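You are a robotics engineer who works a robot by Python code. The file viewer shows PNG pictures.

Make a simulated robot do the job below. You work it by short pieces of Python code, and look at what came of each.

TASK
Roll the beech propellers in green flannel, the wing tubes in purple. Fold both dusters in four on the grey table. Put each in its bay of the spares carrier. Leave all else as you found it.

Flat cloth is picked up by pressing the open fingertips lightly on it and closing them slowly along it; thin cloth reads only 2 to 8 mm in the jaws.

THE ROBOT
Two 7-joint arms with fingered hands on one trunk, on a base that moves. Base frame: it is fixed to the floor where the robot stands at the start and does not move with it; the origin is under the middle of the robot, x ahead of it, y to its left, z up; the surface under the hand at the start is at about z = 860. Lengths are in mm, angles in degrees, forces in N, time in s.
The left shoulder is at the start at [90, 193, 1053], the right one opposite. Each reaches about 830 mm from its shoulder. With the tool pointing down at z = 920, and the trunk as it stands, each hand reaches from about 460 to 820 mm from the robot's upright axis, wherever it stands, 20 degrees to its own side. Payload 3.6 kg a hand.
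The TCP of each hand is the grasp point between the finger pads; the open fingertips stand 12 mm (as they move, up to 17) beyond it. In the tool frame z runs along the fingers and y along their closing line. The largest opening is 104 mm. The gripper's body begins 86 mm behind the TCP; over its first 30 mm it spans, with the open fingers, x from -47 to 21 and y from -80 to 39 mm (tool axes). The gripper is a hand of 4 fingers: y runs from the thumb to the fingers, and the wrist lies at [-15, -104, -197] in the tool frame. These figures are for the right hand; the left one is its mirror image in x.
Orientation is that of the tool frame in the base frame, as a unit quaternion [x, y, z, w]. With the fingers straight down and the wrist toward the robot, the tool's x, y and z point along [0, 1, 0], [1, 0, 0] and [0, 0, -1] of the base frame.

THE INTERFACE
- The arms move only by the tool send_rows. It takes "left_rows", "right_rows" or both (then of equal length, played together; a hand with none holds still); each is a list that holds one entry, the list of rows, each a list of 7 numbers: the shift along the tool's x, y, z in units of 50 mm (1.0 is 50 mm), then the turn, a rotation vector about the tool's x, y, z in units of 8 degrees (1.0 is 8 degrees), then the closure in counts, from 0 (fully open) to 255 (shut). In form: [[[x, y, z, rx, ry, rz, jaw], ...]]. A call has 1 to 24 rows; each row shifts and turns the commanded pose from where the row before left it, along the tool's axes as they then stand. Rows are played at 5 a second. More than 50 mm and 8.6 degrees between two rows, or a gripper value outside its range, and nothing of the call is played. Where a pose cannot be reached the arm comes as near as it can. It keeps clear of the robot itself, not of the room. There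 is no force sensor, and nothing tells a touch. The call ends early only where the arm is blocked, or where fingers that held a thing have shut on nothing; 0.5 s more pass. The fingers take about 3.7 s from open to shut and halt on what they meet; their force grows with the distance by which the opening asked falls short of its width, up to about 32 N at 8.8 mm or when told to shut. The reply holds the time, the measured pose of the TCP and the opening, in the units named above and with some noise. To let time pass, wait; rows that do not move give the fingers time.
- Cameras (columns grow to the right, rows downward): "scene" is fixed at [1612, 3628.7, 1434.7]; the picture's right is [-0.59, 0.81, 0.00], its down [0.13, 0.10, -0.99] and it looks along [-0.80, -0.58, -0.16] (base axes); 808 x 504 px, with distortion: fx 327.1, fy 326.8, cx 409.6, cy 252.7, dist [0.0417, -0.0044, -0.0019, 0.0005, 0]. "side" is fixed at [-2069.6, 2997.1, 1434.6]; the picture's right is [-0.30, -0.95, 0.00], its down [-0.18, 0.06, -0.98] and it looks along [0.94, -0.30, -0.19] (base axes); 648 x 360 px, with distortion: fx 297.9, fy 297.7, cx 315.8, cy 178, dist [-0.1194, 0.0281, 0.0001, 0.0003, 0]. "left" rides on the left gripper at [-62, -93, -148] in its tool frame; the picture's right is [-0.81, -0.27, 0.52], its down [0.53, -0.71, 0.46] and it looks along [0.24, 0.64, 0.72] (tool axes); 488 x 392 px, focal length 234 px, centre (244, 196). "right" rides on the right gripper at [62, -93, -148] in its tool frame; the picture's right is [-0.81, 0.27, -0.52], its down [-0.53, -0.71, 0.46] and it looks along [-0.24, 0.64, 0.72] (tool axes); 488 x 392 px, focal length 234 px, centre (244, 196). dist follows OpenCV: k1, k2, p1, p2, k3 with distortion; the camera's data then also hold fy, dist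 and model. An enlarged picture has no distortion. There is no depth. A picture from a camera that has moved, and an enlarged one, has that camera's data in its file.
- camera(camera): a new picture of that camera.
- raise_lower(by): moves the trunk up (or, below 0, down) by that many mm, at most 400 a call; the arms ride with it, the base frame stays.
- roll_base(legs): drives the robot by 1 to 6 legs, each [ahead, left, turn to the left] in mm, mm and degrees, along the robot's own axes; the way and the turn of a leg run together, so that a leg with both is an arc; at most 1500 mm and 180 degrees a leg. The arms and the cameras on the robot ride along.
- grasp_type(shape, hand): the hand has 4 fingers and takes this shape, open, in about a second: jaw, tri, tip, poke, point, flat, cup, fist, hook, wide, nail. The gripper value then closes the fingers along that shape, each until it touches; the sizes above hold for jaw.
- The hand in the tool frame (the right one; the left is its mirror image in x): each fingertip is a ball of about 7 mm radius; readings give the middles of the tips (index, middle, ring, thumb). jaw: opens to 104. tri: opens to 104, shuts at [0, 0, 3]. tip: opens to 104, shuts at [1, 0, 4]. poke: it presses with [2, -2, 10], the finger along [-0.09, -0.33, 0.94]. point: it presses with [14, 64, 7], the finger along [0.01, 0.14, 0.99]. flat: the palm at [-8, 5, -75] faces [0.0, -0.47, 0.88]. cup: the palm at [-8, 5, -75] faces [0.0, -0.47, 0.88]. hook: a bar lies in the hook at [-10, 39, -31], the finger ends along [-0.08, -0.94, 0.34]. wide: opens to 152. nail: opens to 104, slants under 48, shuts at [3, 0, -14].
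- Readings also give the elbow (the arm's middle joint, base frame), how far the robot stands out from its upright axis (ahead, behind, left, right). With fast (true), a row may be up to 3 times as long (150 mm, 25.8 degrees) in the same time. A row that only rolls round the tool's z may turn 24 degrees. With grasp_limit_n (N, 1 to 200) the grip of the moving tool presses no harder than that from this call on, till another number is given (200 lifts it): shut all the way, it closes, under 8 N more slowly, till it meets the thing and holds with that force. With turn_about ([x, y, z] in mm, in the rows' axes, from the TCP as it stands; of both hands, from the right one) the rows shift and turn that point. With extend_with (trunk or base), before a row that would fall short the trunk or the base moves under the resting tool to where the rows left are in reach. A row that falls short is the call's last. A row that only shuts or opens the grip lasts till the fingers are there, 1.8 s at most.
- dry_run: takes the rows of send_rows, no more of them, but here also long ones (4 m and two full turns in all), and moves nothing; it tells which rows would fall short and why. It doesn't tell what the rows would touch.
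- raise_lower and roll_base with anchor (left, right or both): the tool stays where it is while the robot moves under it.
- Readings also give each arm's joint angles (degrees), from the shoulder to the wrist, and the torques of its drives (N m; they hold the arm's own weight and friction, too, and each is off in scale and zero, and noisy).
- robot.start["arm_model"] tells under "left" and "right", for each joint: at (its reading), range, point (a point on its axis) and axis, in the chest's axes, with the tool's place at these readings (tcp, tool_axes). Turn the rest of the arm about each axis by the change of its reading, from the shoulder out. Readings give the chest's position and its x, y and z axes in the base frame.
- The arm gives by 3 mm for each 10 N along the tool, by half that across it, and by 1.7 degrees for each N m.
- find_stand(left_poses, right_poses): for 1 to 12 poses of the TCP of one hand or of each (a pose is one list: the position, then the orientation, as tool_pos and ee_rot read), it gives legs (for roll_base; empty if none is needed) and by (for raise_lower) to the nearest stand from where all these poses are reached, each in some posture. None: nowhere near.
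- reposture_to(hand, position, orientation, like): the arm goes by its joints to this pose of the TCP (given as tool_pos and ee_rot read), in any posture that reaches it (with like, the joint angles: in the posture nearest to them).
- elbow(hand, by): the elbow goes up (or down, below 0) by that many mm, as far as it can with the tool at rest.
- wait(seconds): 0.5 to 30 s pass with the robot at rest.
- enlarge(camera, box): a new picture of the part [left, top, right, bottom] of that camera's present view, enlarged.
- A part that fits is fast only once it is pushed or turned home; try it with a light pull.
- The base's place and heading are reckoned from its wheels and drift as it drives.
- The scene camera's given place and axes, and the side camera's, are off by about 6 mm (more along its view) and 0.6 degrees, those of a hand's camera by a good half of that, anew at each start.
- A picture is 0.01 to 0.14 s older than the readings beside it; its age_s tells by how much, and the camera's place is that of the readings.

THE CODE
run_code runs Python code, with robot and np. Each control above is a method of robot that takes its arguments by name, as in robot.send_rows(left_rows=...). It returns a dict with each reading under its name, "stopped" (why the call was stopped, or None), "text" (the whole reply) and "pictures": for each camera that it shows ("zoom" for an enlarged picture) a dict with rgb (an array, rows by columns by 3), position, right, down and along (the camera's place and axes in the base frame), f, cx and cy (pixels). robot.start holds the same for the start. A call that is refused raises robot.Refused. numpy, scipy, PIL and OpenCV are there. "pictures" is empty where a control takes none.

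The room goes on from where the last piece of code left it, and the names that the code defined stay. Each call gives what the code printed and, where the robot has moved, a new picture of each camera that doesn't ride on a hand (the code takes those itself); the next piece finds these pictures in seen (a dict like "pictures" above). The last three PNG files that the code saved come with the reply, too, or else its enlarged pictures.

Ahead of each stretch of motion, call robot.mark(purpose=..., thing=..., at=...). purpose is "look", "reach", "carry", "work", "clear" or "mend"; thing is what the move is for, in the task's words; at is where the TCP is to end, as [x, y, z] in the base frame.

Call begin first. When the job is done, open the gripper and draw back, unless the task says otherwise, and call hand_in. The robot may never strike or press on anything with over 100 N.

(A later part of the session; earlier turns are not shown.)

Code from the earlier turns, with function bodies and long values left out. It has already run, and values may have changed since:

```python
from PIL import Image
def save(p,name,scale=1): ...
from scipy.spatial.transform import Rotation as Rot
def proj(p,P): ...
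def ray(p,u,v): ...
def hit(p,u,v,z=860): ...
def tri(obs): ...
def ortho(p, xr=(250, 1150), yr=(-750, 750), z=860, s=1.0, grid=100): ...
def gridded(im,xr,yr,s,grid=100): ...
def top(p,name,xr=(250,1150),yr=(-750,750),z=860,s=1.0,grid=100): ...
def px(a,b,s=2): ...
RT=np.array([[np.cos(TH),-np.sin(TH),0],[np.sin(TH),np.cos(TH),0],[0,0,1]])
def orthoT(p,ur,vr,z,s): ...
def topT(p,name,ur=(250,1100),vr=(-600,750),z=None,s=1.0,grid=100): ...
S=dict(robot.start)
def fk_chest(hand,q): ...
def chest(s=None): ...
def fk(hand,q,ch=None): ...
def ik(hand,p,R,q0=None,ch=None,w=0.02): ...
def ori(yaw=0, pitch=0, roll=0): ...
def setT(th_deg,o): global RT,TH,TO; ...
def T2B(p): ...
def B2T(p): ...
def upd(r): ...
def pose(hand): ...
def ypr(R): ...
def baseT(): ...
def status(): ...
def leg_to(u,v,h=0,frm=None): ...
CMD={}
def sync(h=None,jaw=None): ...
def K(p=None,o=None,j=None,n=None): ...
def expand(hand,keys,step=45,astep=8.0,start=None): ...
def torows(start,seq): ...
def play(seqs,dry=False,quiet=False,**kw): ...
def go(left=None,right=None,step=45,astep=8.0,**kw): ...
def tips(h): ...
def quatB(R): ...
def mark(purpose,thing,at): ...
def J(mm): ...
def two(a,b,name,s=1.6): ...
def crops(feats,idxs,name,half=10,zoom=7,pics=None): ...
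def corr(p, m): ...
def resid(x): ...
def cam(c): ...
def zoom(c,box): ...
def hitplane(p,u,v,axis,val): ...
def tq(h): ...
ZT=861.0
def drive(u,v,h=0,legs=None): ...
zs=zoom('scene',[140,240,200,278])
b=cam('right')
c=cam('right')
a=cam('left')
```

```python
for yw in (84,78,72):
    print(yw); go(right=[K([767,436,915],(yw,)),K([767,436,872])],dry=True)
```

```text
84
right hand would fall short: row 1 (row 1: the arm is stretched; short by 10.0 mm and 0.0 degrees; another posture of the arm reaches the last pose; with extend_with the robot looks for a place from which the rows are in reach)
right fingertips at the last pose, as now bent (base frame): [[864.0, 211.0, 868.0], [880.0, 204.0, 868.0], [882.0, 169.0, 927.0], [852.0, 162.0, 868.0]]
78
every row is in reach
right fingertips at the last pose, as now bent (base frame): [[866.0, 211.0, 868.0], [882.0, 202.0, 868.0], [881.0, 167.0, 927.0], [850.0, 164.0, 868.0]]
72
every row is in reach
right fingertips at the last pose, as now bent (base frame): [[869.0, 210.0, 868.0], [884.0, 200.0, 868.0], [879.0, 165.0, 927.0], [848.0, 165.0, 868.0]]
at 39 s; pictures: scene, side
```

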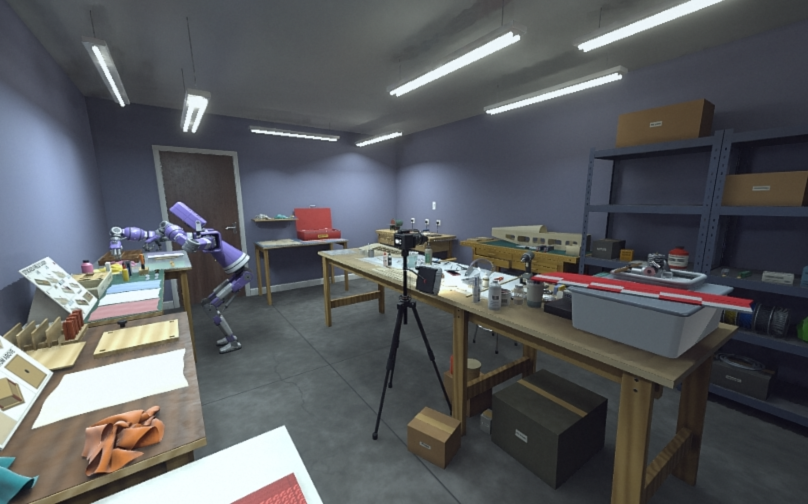

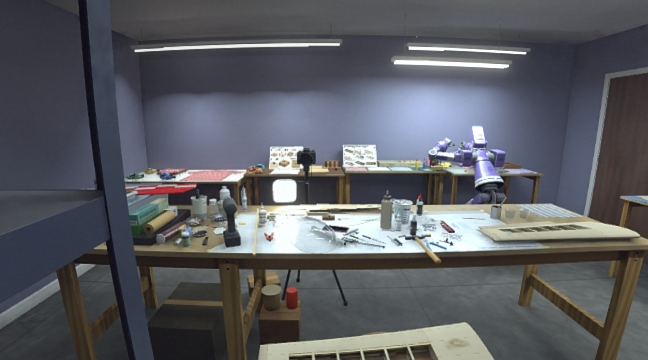

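```python
mark('reach','beech propellers',[767,435.5,872])
go(right=[K([767,435.5,915],(78,)),K([767,435.5,888],n=2)])
print(tips('right').round(1))
c=cam('right'); topT(c,'tr.png',ur=(690,850),vr=(360,520),s=5,grid=10,z=871)
```

```text
right [767.1 435.6 887.8] [78.3  0.1 -0.1] err [ 0.1  0.1 -0.2] 0.4 open 31.6 q [120, 6, -60, 32, 93, -80, -56]
[[763.3 461.  883.4]
 [780.4 457.4 884. ]
 [790.  424.  943. ]
 [761.7 411.5 883.6]]
at 40 s; pictures: scene, side, tr.png
```

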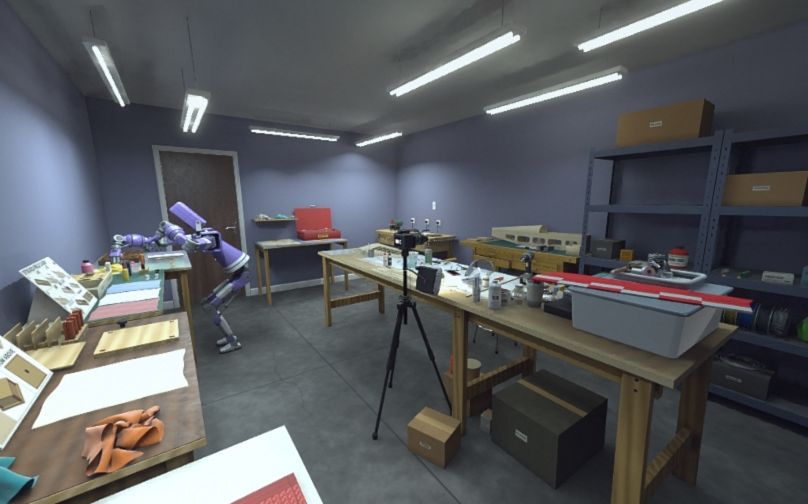

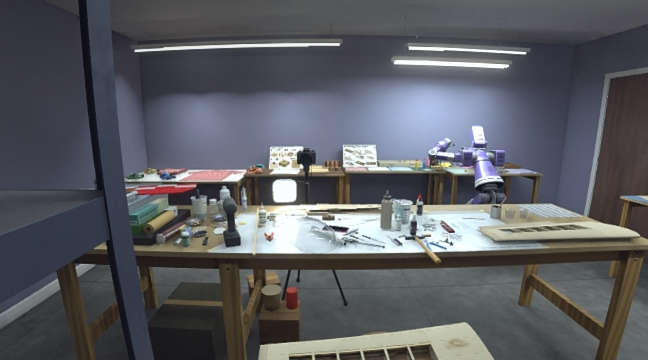

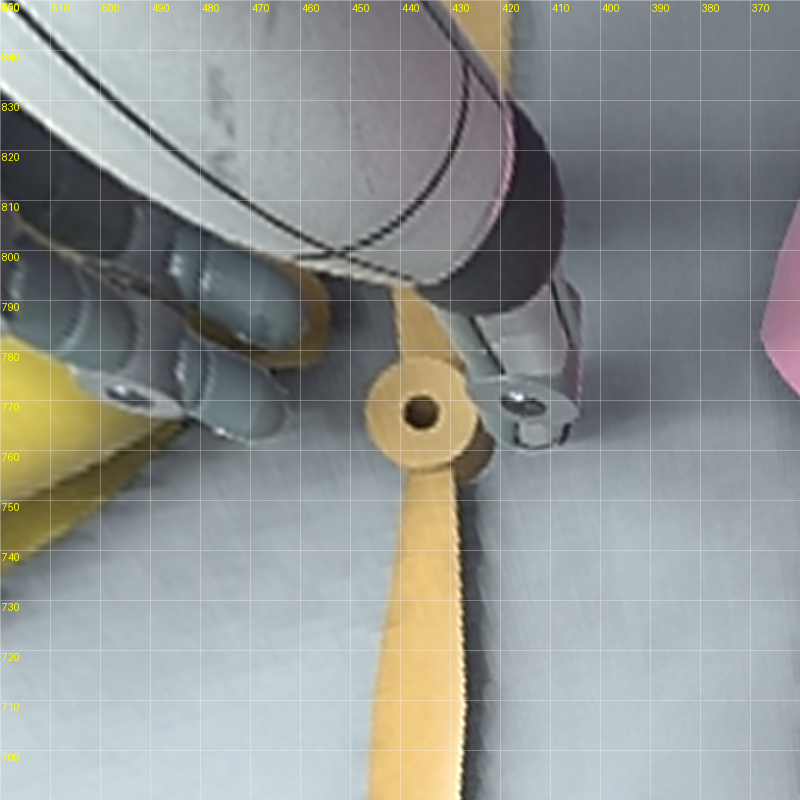

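```python
go(right=[K([767.5,435.3,886],j=J(29),n=2),K([767.5,435.3,872],n=3)])
print(tips('right').round(1))
go(right=[K(j=255),K()],grasp_limit_n=6)
mark('carry','beech propellers',[435,462.5,895])
go(right=[K([767.5,435.3,903],n=4),K([755,435.3,945],n=2)])
c=cam('right'); save(c,'r.png',2)
```

```text
right [767.4 435.7 872.2] [78.3  0.1 -0.1] err [-0.1  0.4  0.2] 0.4 open 28.4 q [119, 7, -60, 32, 92, -79, -57]
[[763.1 458.6 867.7]
 [780.  454.7 869. ]
 [790.1 423.9 928.7]
 [763.1 413.9 869.8]]
right [767.3 435.7 872.7] [78.3  0.1 -0.1] err [-0.2  0.4  0.7] 0.4 open 8.7 q [119, 7, -60, 32, 92, -79, -57]
right [754.9 435.2 946. ] [78.2  0.1 -0.1] err [-0.1 -0.1  1. ] 0.2 open 9.0 q [124, 8, -58, 38, 92, -85, -50]
at 44 s; pictures: scene, side, r.png
```

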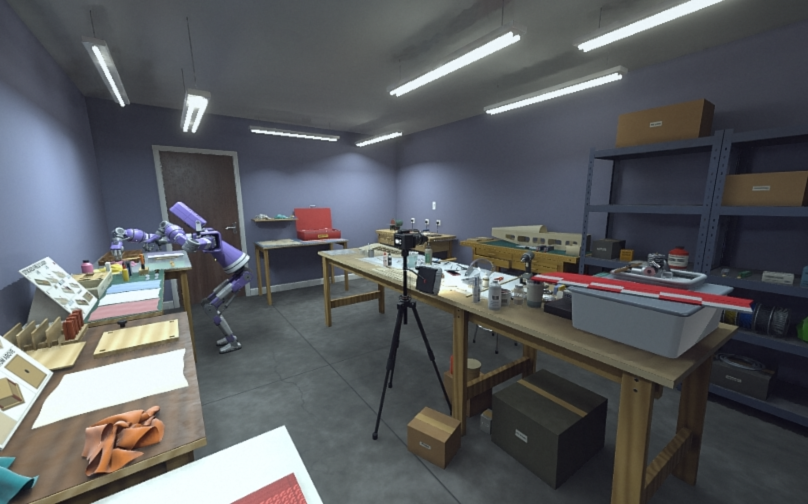

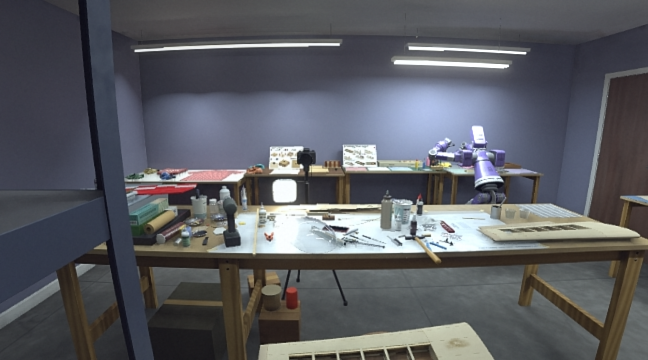

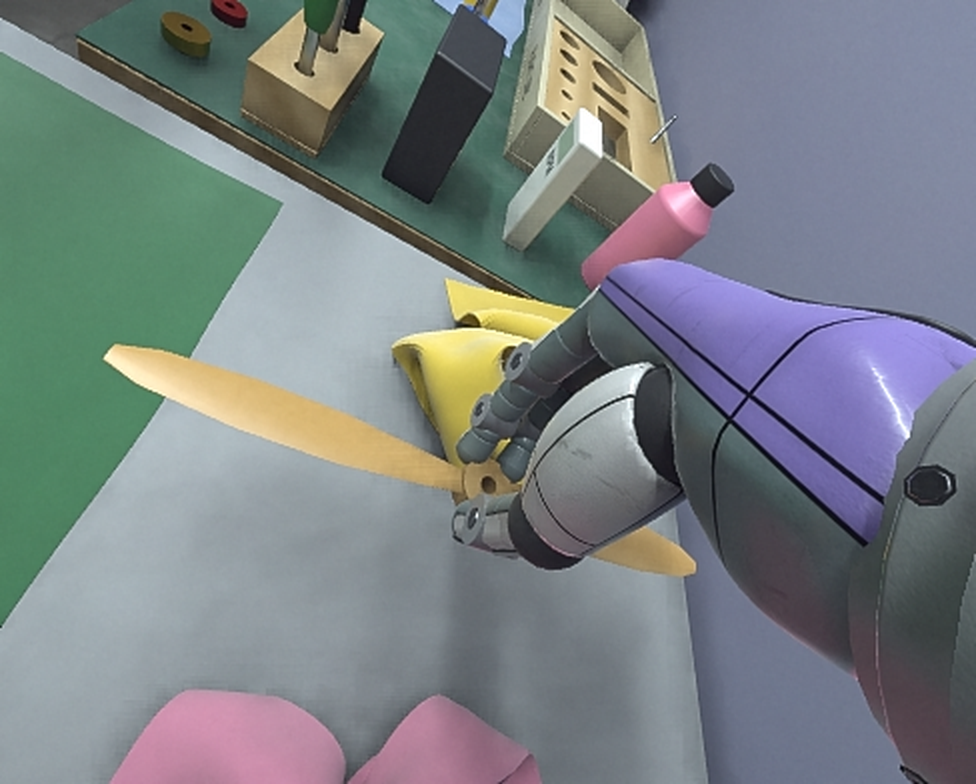

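```python
z=zoom('right',[190,190,290,290]); print(S['right_fingertips'])
go(right=[K([612,459,945],(-8,),n=12)])
drive(-95,455)
print(S['right_fingertips'])
z2_=zoom('right',[190,190,290,290]); two(z,z2_,'lr.png',1.3)
c=cam('right'); topT(c,'tr.png',ur=(300,650),vr=(280,650),s=2.5,grid=50,z=882)
zs=zoom('scene',[150,240,200,276]); save(zs,'zs.png',1.3)
```

```text
[[9.4, 9.9, 3.7], [-9.7, 12.7, 5.1], [-24.3, -3.3, -65.1], [-0.2, -15.7, 3.6]]
right [612.6 458.8 945.8] [-8.  -0.2  0.1] err [ 0.6 -0.2  0.8] 0.3 open 9.0 q [128, 20, -78, 108, 59, -104, 89]
t 48.7 stopped None base [-9.360e+01  4.577e+02 -4.000e-01] chest [ -21.  456. 1067.]
left [ 366.7  693.7 1010. ] [ 0.   0.2 -0. ] open 34.5 nail q [123, 68, -54, 129, 79, -98, 56] elb [ 136.  929. 1069.]
right [435.9 460.2 945.9] [-8.2 -0.2  0.1] open 8.1 tri q [128, 20, -78, 108, 59, -104, 88] elb [ 296.  179. 1080.]
[[10.2, 9.4, 3.7], [-9.2, 14.3, 4.6], [-25.9, -4.4, -66.2], [-2.0, -16.3, 4.1]]
at 49 s; pictures: scene, side, lr.png, tr.png, zs.png
```

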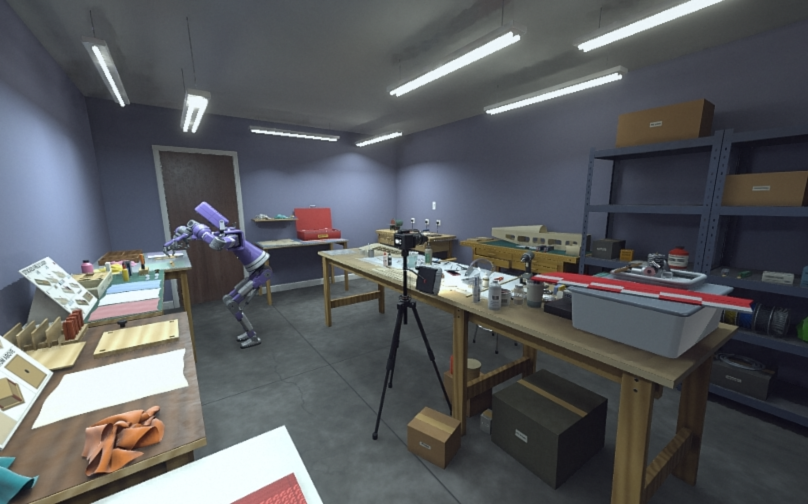

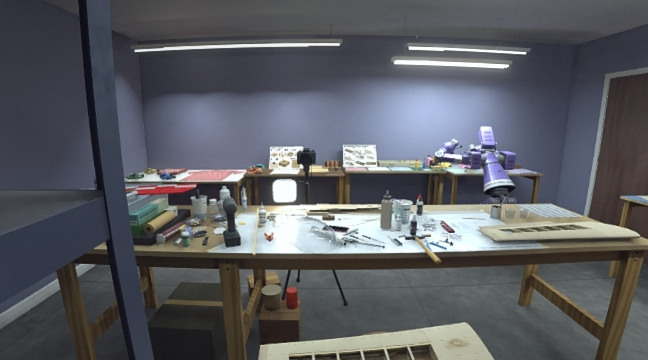

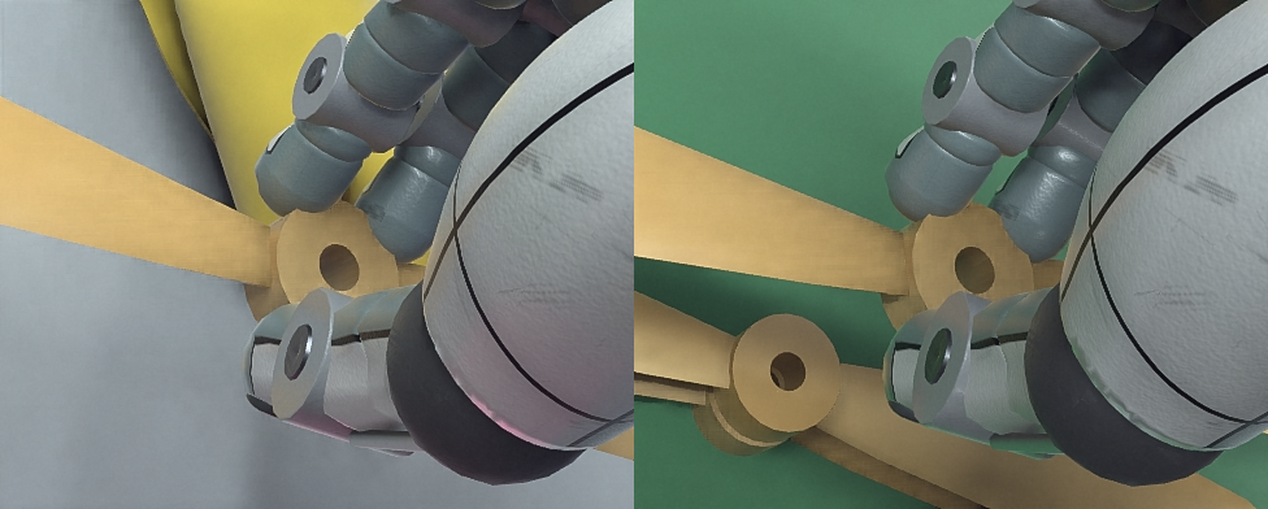

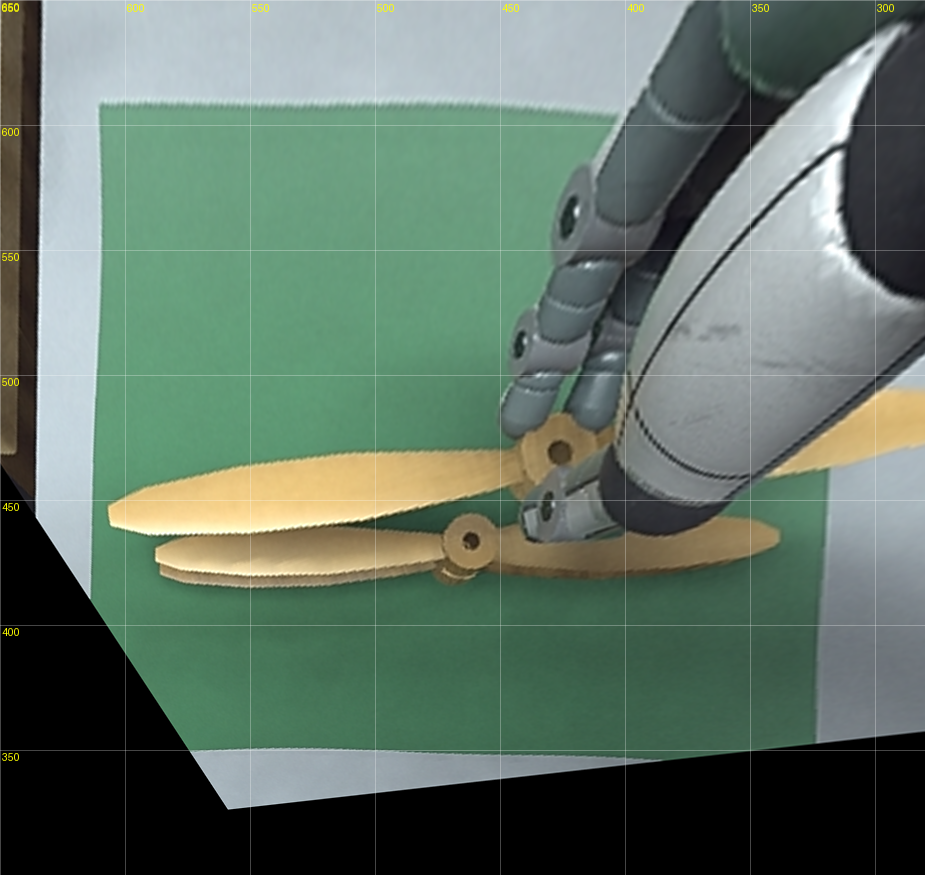

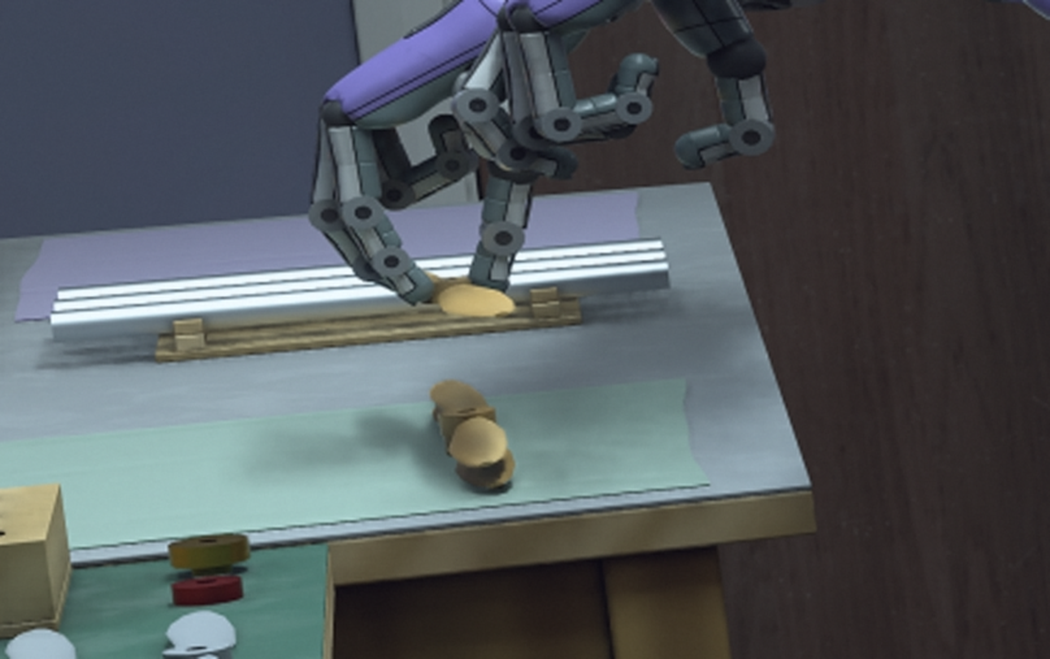

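```python
mark('carry','beech propellers',[435,462,895])
go(right=[K([435,462.5,905],(-15,0,-3),n=2),K([435,462.5,895],n=2),K(j=J(34))])
mark('clear','beech propellers',[380,360,940])
go(right=[K([435,462.5,925],n=1),K([380,355,935],(0,0,0),n=4)],left=[K([380,680,1005],n=1),K([380,575,935],(0,),n=4)])
a=cam('left'); b=cam('right'); two(a,b,'lr.png')
topT(b,'tr.png',ur=(280,650),vr=(280,650),s=2.5,grid=50,z=862)
zs=zoom('scene',[150,240,200,276]); save(zs,'zs.png',1.3)
```

```text
right [434.7 462.6 894.7] [-14.9   0.1  -3.1] err [-0.3  0.1 -0.3] 0.2 open 33.3 q [130, 17, -89, 106, 60, -102, 99]
left [380.8 574.6 934.6] [ 0.   0.2 -0. ] err [ 0.8 -0.4 -0.4] 0.2 open 34.5 q [118, 47, -65, 132, 62, -102, 76]
right [380.7 354.2 935. ] [-0.1  0.   0.2] err [ 0.7 -0.8  0. ] 0.2 open 33.1 q [136, 46, -85, 131, 67, -91, 84]
at 53 s; pictures: scene, side, lr.png, tr.png, zs.png
```

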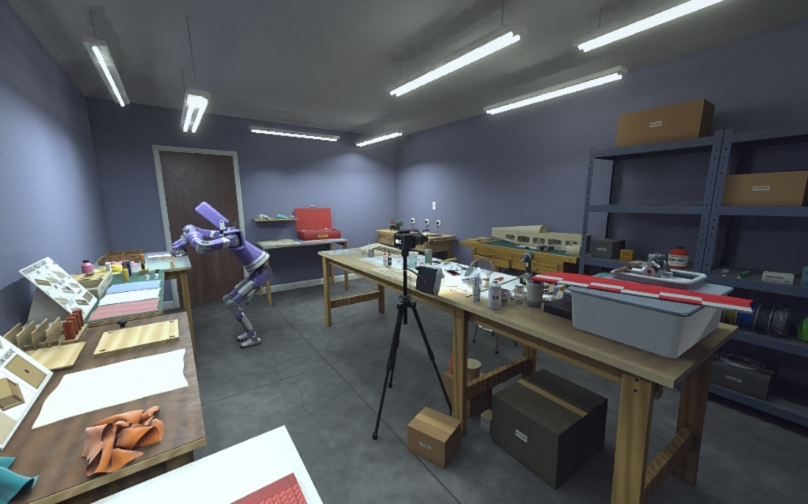

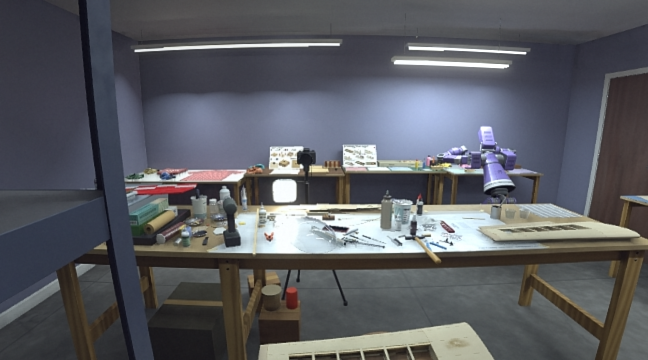

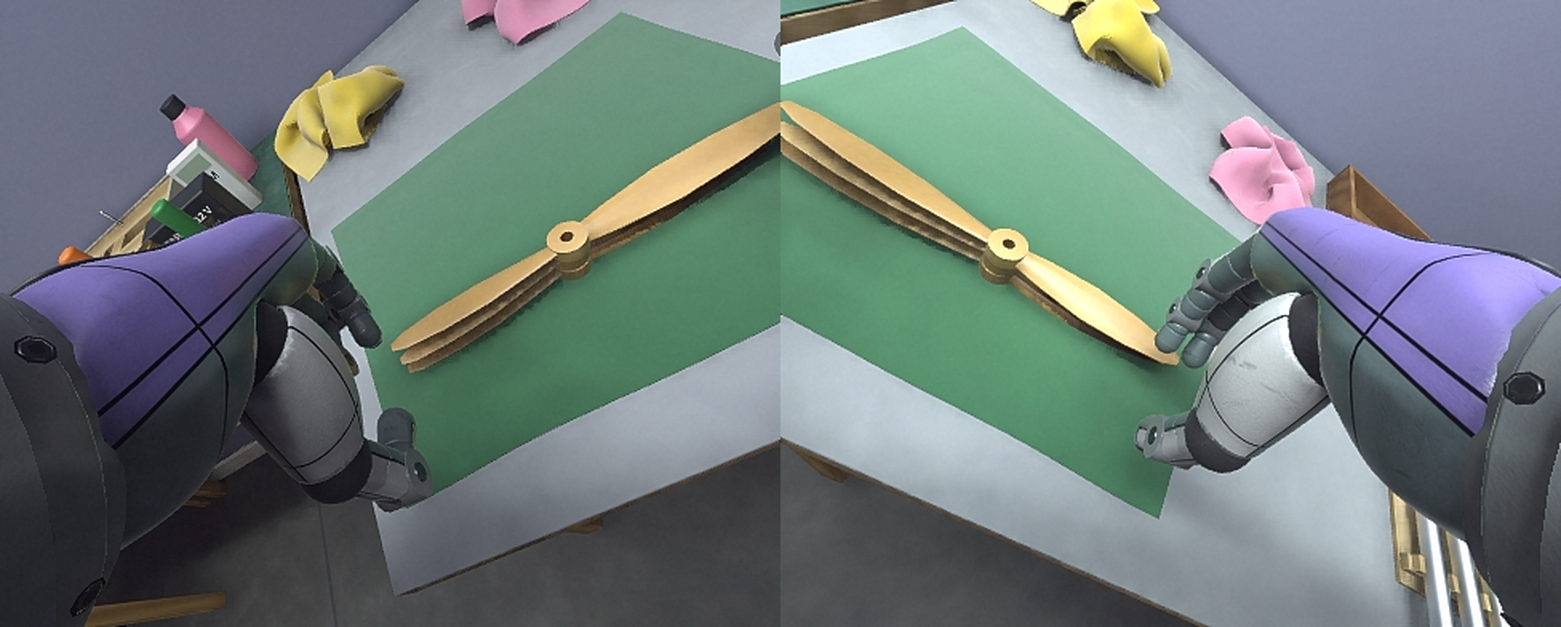

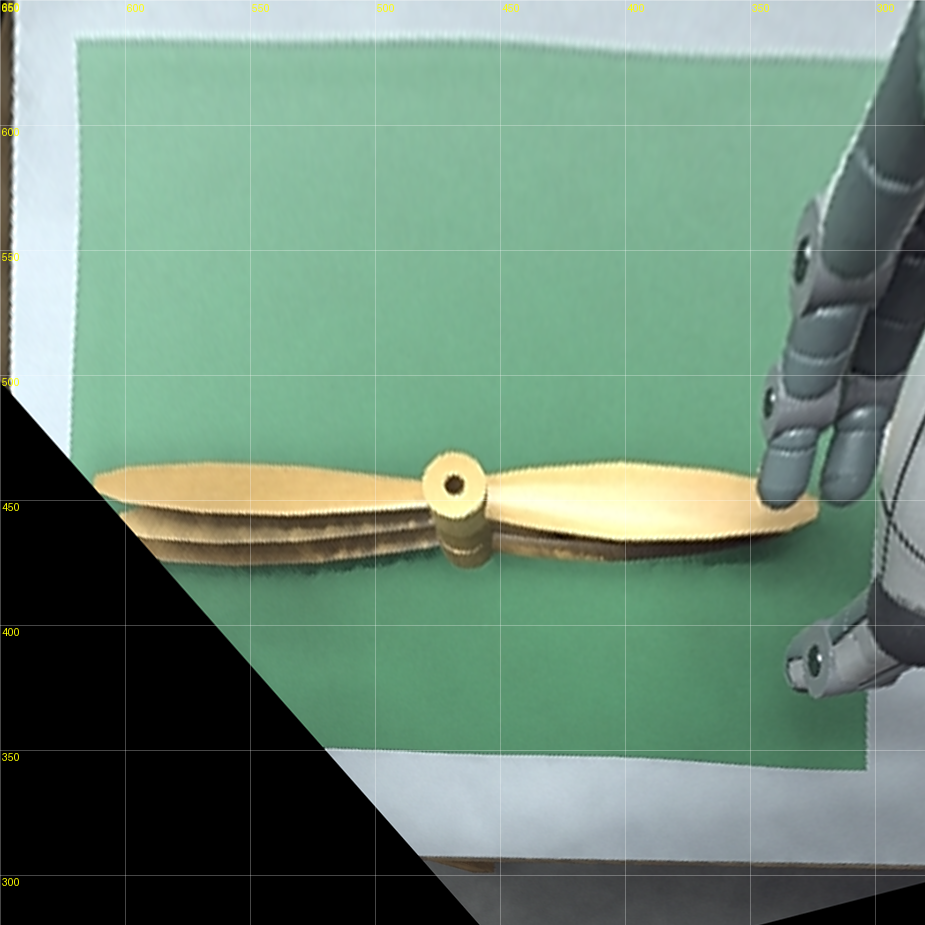

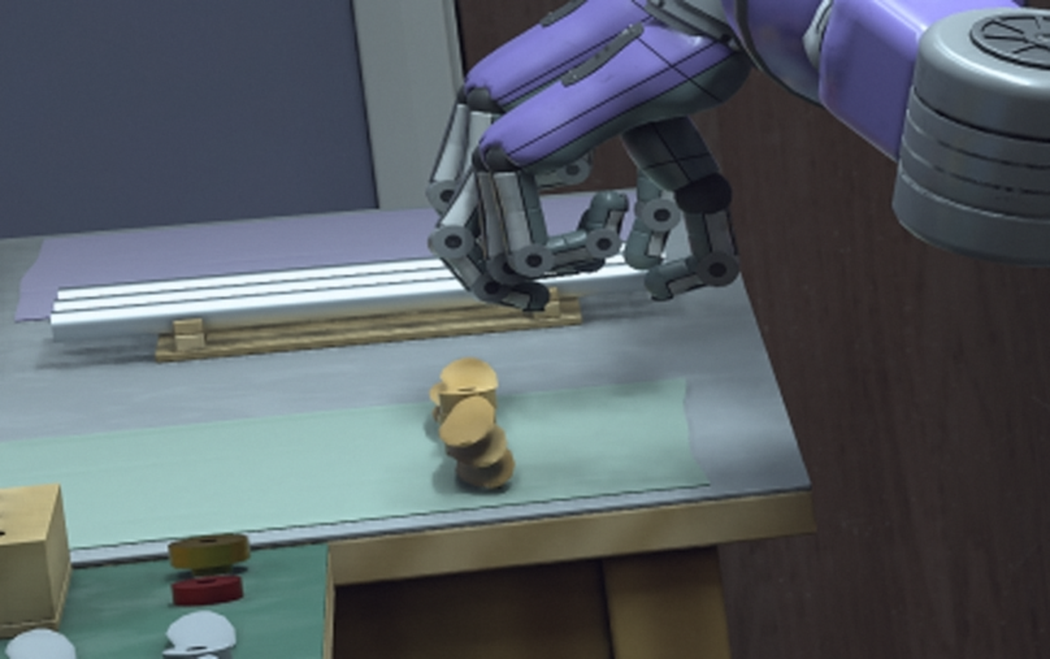

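```python
z1=zoom('right',[255,60,345,145]); z2=zoom('left',[160,30,260,120]); two(z1,z2,'lr.png',1.6)
topT(a,'tl.png',ur=(280,500),vr=(420,680),s=3,grid=20,z=862)
z3=zoom('scene',[0,400,180,504]); save(z3,'z.png',1.5)
```

```text
at 53 s; pictures: lr.png, tl.png, z.png
```

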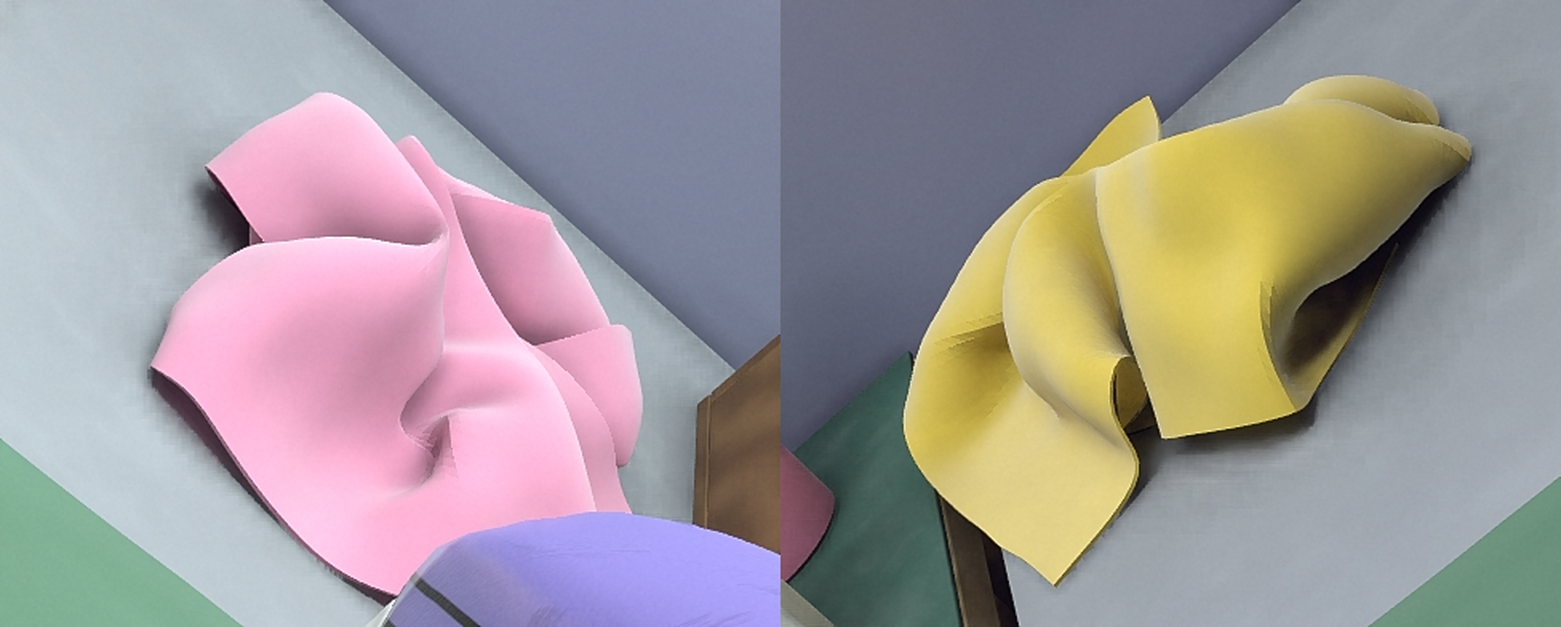

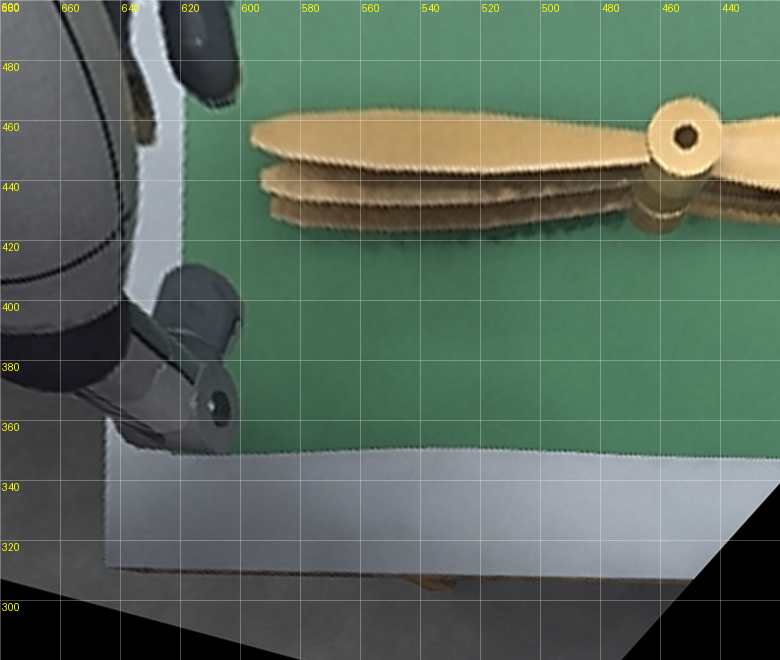

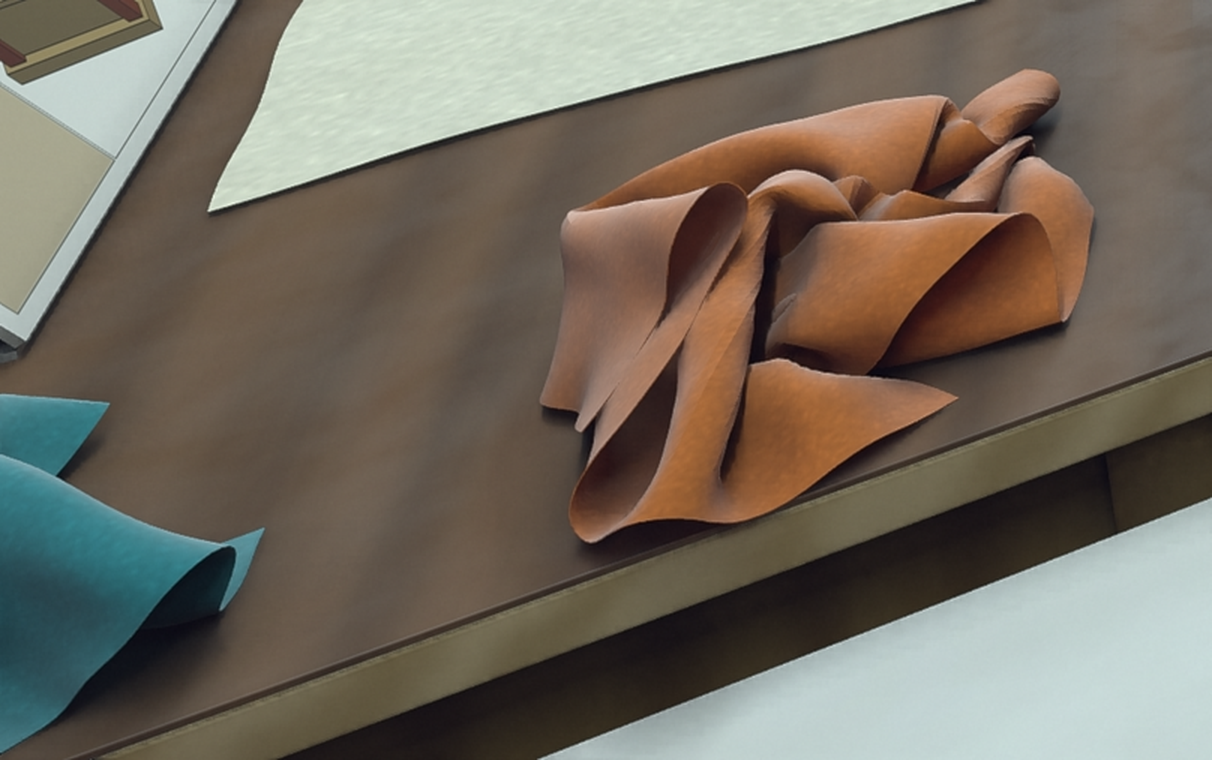

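```python
def O(yaw,lean=0,side=0):
    # lean>0: top of the hand toward +u ; side>0: top toward +v
    return Rot.from_euler('y',lean,degrees=True).as_matrix()@Rot.from_euler('x',-side,degrees=True).as_matrix()@ori(yaw)
def chestT():
    c,C=chest(); return B2T(c),RT.T@C
def ikpath(hand,poses,q0=None,show=True):
    q=np.array(S[hand+'_joint angles'] if q0 is None else q0,float); ch=chestT()
    for p,R in poses:
        q,e,er=ik(hand,np.array(p,float),R,q,ch)
        if show: print(hand,np.round(p),q.round(0),'err',round(e,1),round(er,1),'elb',fk(hand,q,ch)[2][3].round(0))
    return q
ikpath('right',[([352,335,900],O(45,-15)),([352,335,871],O(90,-30)),([352,335,871],O(90,-40)),([424,350,925],O(90,10)),([470,350,885],O(90,45))])
ikpath('left',[([358,589,900],O(-45,-15)),([358,589,871],O(-90,-30)),([358,589,871],O(-90,-40)),([424,572,925],O(-90,10)),([470,572,885],O(-90,45))])
go(right=[K([352,335,900],O(90,-35),n=12),K([352,335,871]),K([424,350,925],O(90,10)),K([470,350,885],O(90,42))],left=[K([358,589,900],O(-90,-35),n=12),K([358,589,871]),K([424,572,925],O(-90,10)),K([470,572,885],O(-90,42))],dry=True,astep=8.5)
```

```text
right [352 335 900] [129.  69. -89. 142.  61. -56.  35.] err 2.5 0.7 elb [ 134.  -18. 1065.]
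right [352 335 871] [126.  71. -93. 137.  78. -43. -29.] err 0.0 0.0 elb [ 125.  -22. 1057.]
right [352 335 871] [121.  73. -91. 142.  63. -39. -25.] err 3.1 0.9 elb [ 110.  -28. 1046.]
right [424 350 925] [123.  41. -76.  85. 120. -83. -42.] err 0.0 0.0 elb [ 246.   76. 1054.]
right [470 350 885] [ 125.    8. -117.   14.  162. -113.  -61.] err 13.4 3.7 elb [ 307.  244. 1042.]
left [358 589 900] [108.  70. -67. 142.  61. -60.  28.] err 0.0 0.0 elb [ 125.  933. 1029.]
left [358 589 871] [105.  72. -69. 136.  81. -50. -35.] err 0.0 0.0 elb [ 116.  936. 1023.]
left [358 589 871] [101.  76. -70. 142.  65. -43. -31.] err 0.0 0.0 elb [  97.  943. 1022.]
left [424 572 925] [115.  41. -63.  85. 114. -89. -40.] err 0.0 0.0 elb [ 247.  833. 1026.]
left [470 572 885] [ 125.   10. -117.   16.  162. -113.  -62.] err 12.8 3.6 elb [ 308.  676. 1044.]
left hand would fall short: row 23 (row 23: joint 6 at its end (1 is at the shoulder); short by 8.0 mm and 4.0 degrees; the last pose is in reach with the trunk moved by -100.0 mm; with extend_with the robot looks for a place from which the rows are in reach)
right hand would fall short: row 23 (row 23: joint 5 at its end (1 is at the shoulder); short by 9.0 mm and 4.0 degrees; the last pose is in reach with the trunk moved by -100.0 mm; with extend_with the robot looks for a place from which the rows are in reach)
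left fingertips at the last pose, as now bent (base frame): [[620.0, 379.0, 896.0], [658.0, 397.0, 913.0], [676.0, 395.0, 909.0], [637.0, 427.0, 897.0]]
right fingertips at the last pose, as now bent (base frame): [[553.0, 218.0, 887.0], [565.0, 214.0, 876.0], [605.0, 169.0, 909.0], [544.0, 169.0, 882.0]]
at 53 s; pictures: scene, side
```

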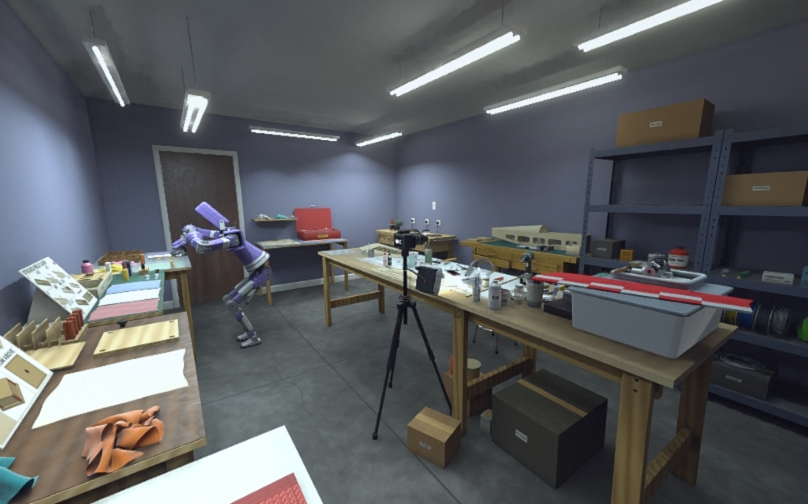

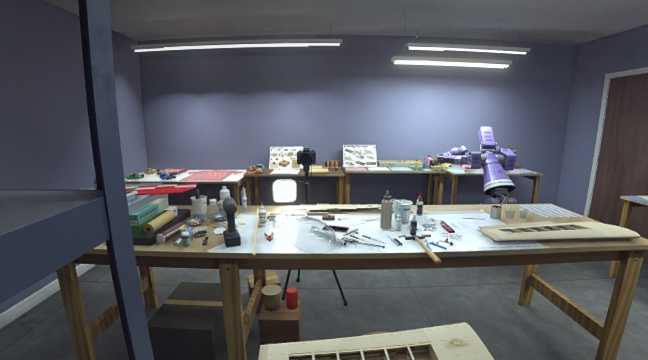

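```python
mark('reach','green flannel',[352,335,872])
for h in('left','right'):
    upd(robot.grasp_type(shape='tip',hand=h)); CMD[h][2]=0
go(right=[K([355,338,925],O(60,-20),J(62),n=8),K([350,337,885],O(90,-30),J(42),n=5)],left=[K([360,585,925],O(-60,-20),J(62),n=8),K([356,587,885],O(-90,-30),J(42),n=5)])
print(S['left_fingertips'],S['right_fingertips']); print(tips('left').round(1),tips('right').round(1))
a=cam('left'); b=cam('right'); two(a,b,'lr.png')
def top2(a,b,name,ur,vr,s,grid=50,z=None):
    z=ZT+1 if z is None else z
    A=gridded(orthoT(a,ur,vr[0],z,s),ur,vr[0],s,grid); B=gridded(orthoT(b,ur,vr[1],z,s),ur,vr[1],s,grid)
    I=Image.new('RGB',(A.width+B.width+6,A.height)); I.paste(A,(0,0)); I.paste(B,(A.width+6,0)); I.save(name)
top2(a,b,'t.png',(290,490),((480,660),(260,440)),4,20)
```

```text
left [356.  586.9 884.6] [-89.9   0.   30. ] err [-0.  -0.1 -0.4] 0.1 open 40.3 q [104, 71, -66, 136, 82, -52, -34]
right [350.5 337.6 885. ] [ 89.9  -0.  -29.7] err [0.5 0.6 0. ] 0.3 open 43.2 q [127, 70, -92, 137, 80, -45, -28]
[[0.8, 27.9, 4.6], [9.0, -4.9, -47.7], [24.9, -6.8, -56.1], [0.2, -29.5, 3.2]] [[-0.5, 27.6, 4.9], [-8.8, -4.1, -46.3], [-24.5, -6.7, -55.8], [0.0, -29.7, 3.2]]
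[[359.  559.  881. ]
 [339.9 591.8 930.4]
 [349.5 593.7 945.6]
 [357.7 616.4 881.9]] [[353.4 365.2 881. ]
 [335.2 333.5 929.6]
 [344.1 330.9 945.6]
 [352.  307.9 882.2]]
at 59 s; pictures: scene, side, lr.png, t.png
```

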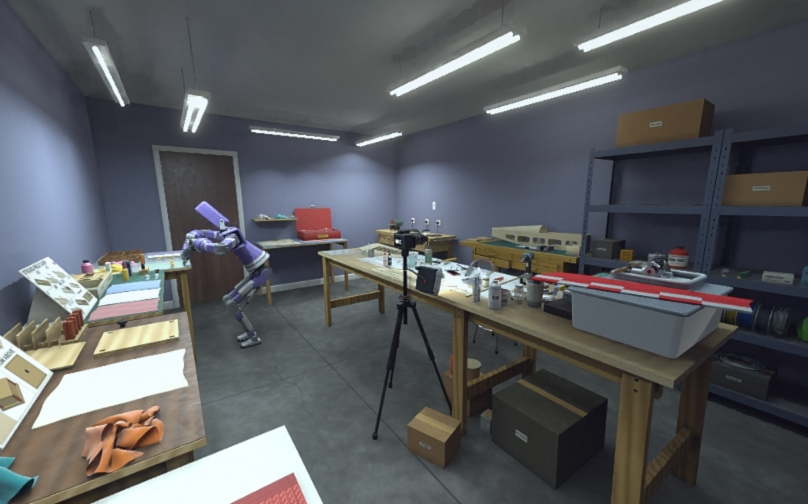

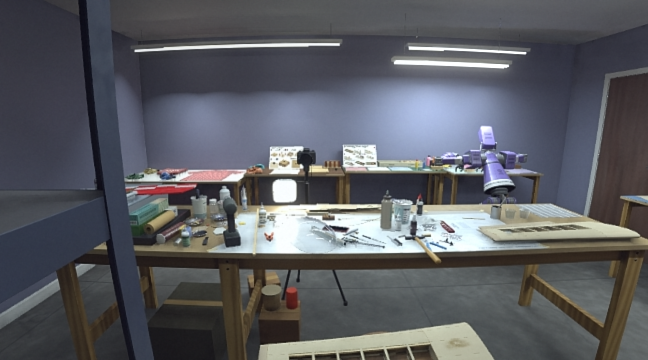

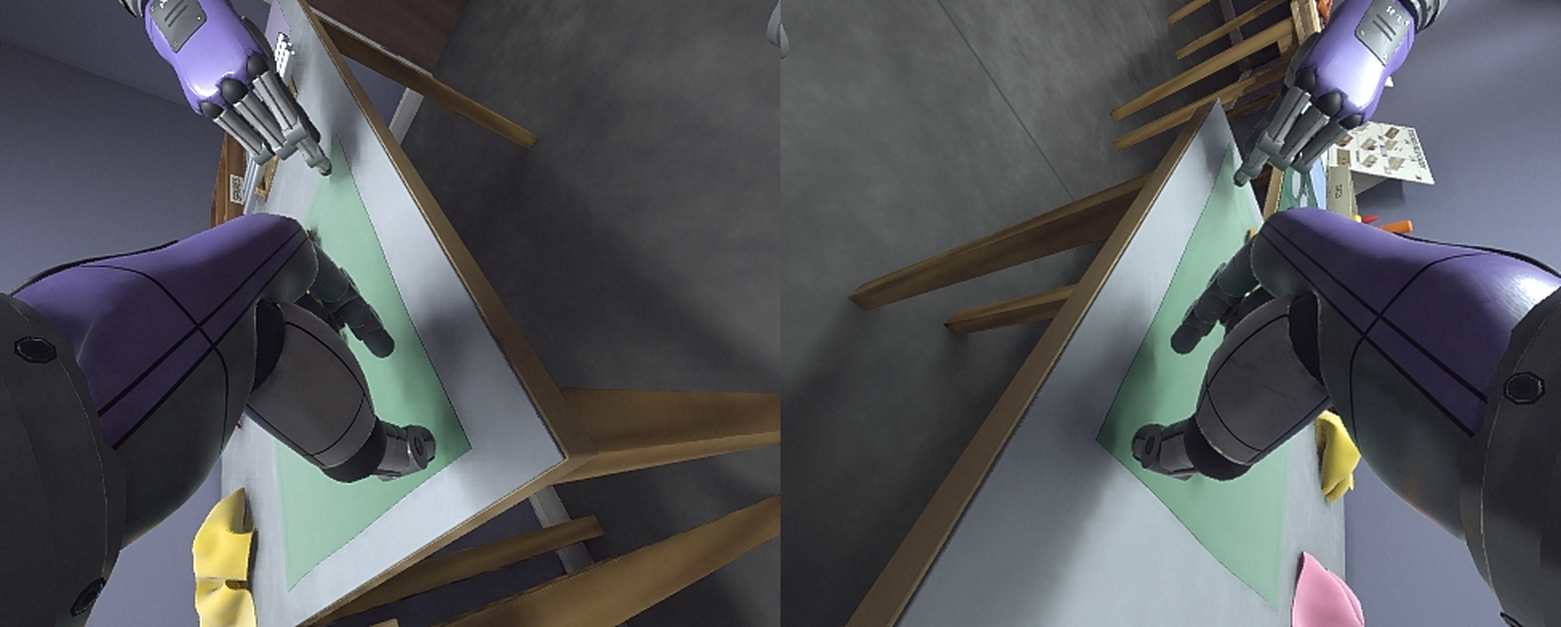

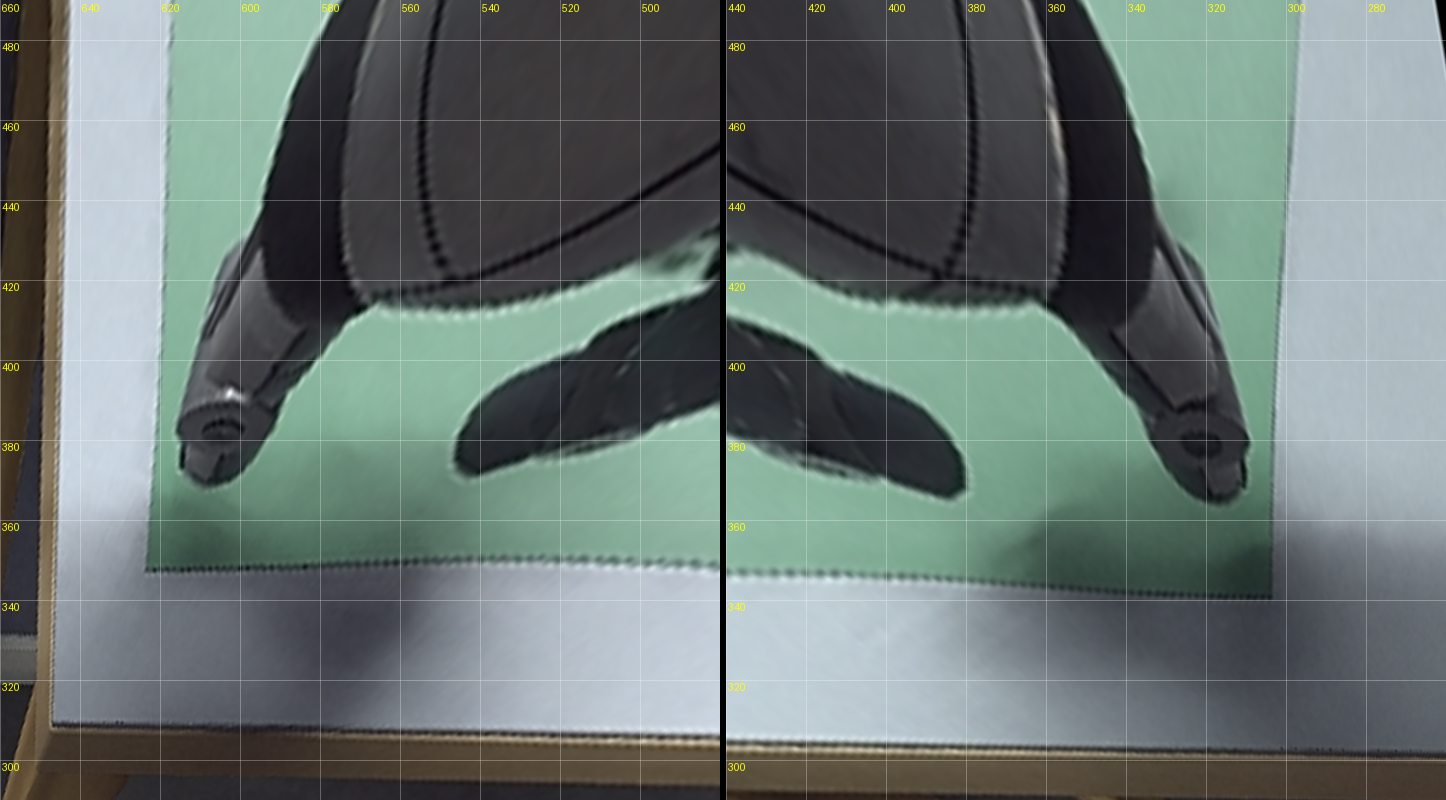

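```python
go(left=[K([356,587,875],O(-90,-30,1),n=2),K([356,587,871.2],n=2)],right=[K([350,338,875],O(90,-30,-1),n=2),K([350,338,871.2],n=2)])
print(tips('left').round(1)[[0,3]],tips('right').round(1)[[0,3]])
mark('work','green flannel',[350,358,871])
go(left=[K([356,567,871],j=J(2),n=10),K(j=255)],right=[K([350,358,871],j=J(2),n=10),K(j=255)],grasp_limit_n=12)
print(tips('left').round(1)[[0,3]],tips('right').round(1)[[0,3]])
a=zoom('left',[170,150,340,320]); b=zoom('right',[150,150,320,320]); two(a,b,'lr.png')
a=zoom('left',[150,50,280,160]); b=zoom('right',[220,50,350,160]); two(a,b,'lr2.png')
```

```text
left [355.6 587.8 872.6] [-90.6  -0.9  30.1] err [-0.4  0.8  1.4] 0.1 open 40.3 q [102, 72, -67, 136, 81, -49, -37]
right [350.4 338.3 872.4] [ 90.5  -1.  -30. ] err [0.4 0.3 1.2] 0.1 open 43.2 q [125, 71, -92, 137, 78, -42, -30]
[[358.3 559.9 869.4]
 [357.7 617.3 869.5]] [[353.  366.  868.9]
 [352.2 308.7 869.1]]
STOPPED stopped in row 11 (right hand): the held thing left the tool; the commanded pose is now the measured one
t: 64.2
left_tool_pos: [509.5, 433.5, 873.1]
left_ee_rot: [0.954, -0.15, 0.254, 0.048]
left_opening: 0.0
left_shape: tip
left_fingertips: [[-2.1, 5.8, 3.9], [8.7, -4.0, -56.3], [24.4, -5.5, -63.4], [1.1, -4.5, 3.4]]
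left_joint angles: [102.5, 67.9, -67.2, 136.6, 76.8, -51.0, -31.0]
left_joint torques: [7.27, 3.08, 4.43, 1.62, 0.01, 0.61, 0.05]
left_elbow: [405.0, 844.0, 1015.0]
right_tool_pos: [442.6, 236.9, 874.0]
right_ee_rot: [0.145, 0.954, -0.029, 0.259]
right_opening: 0.0
right_shape: tip
right_fingertips: [[4.9, 4.9, 4.2], [-8.8, -2.9, -53.9], [-24.9, -6.1, -63.2], [0.3, -2.5, 2.1]]
righ
left [355.6 566.6 873.1] [-90.6  -0.9  30. ] err [-0.4 -0.4  2.1] 0.1 open 0.0 q [102, 68, -67, 137, 77, -51, -31]
right [350.9 359.  874. ] [ 90.5  -1.1 -30.2] err [0.9 1.  3. ] 0.3 open 0.0 q [124, 66, -92, 138, 74, -43, -23]
[[355.6 560.8 868.8]
 [358.3 571.1 870.6]] [[348.7 364.  868. ]
 [351.7 356.6 872. ]]
at 64 s; pictures: scene, side, lr.png, lr2.png
```

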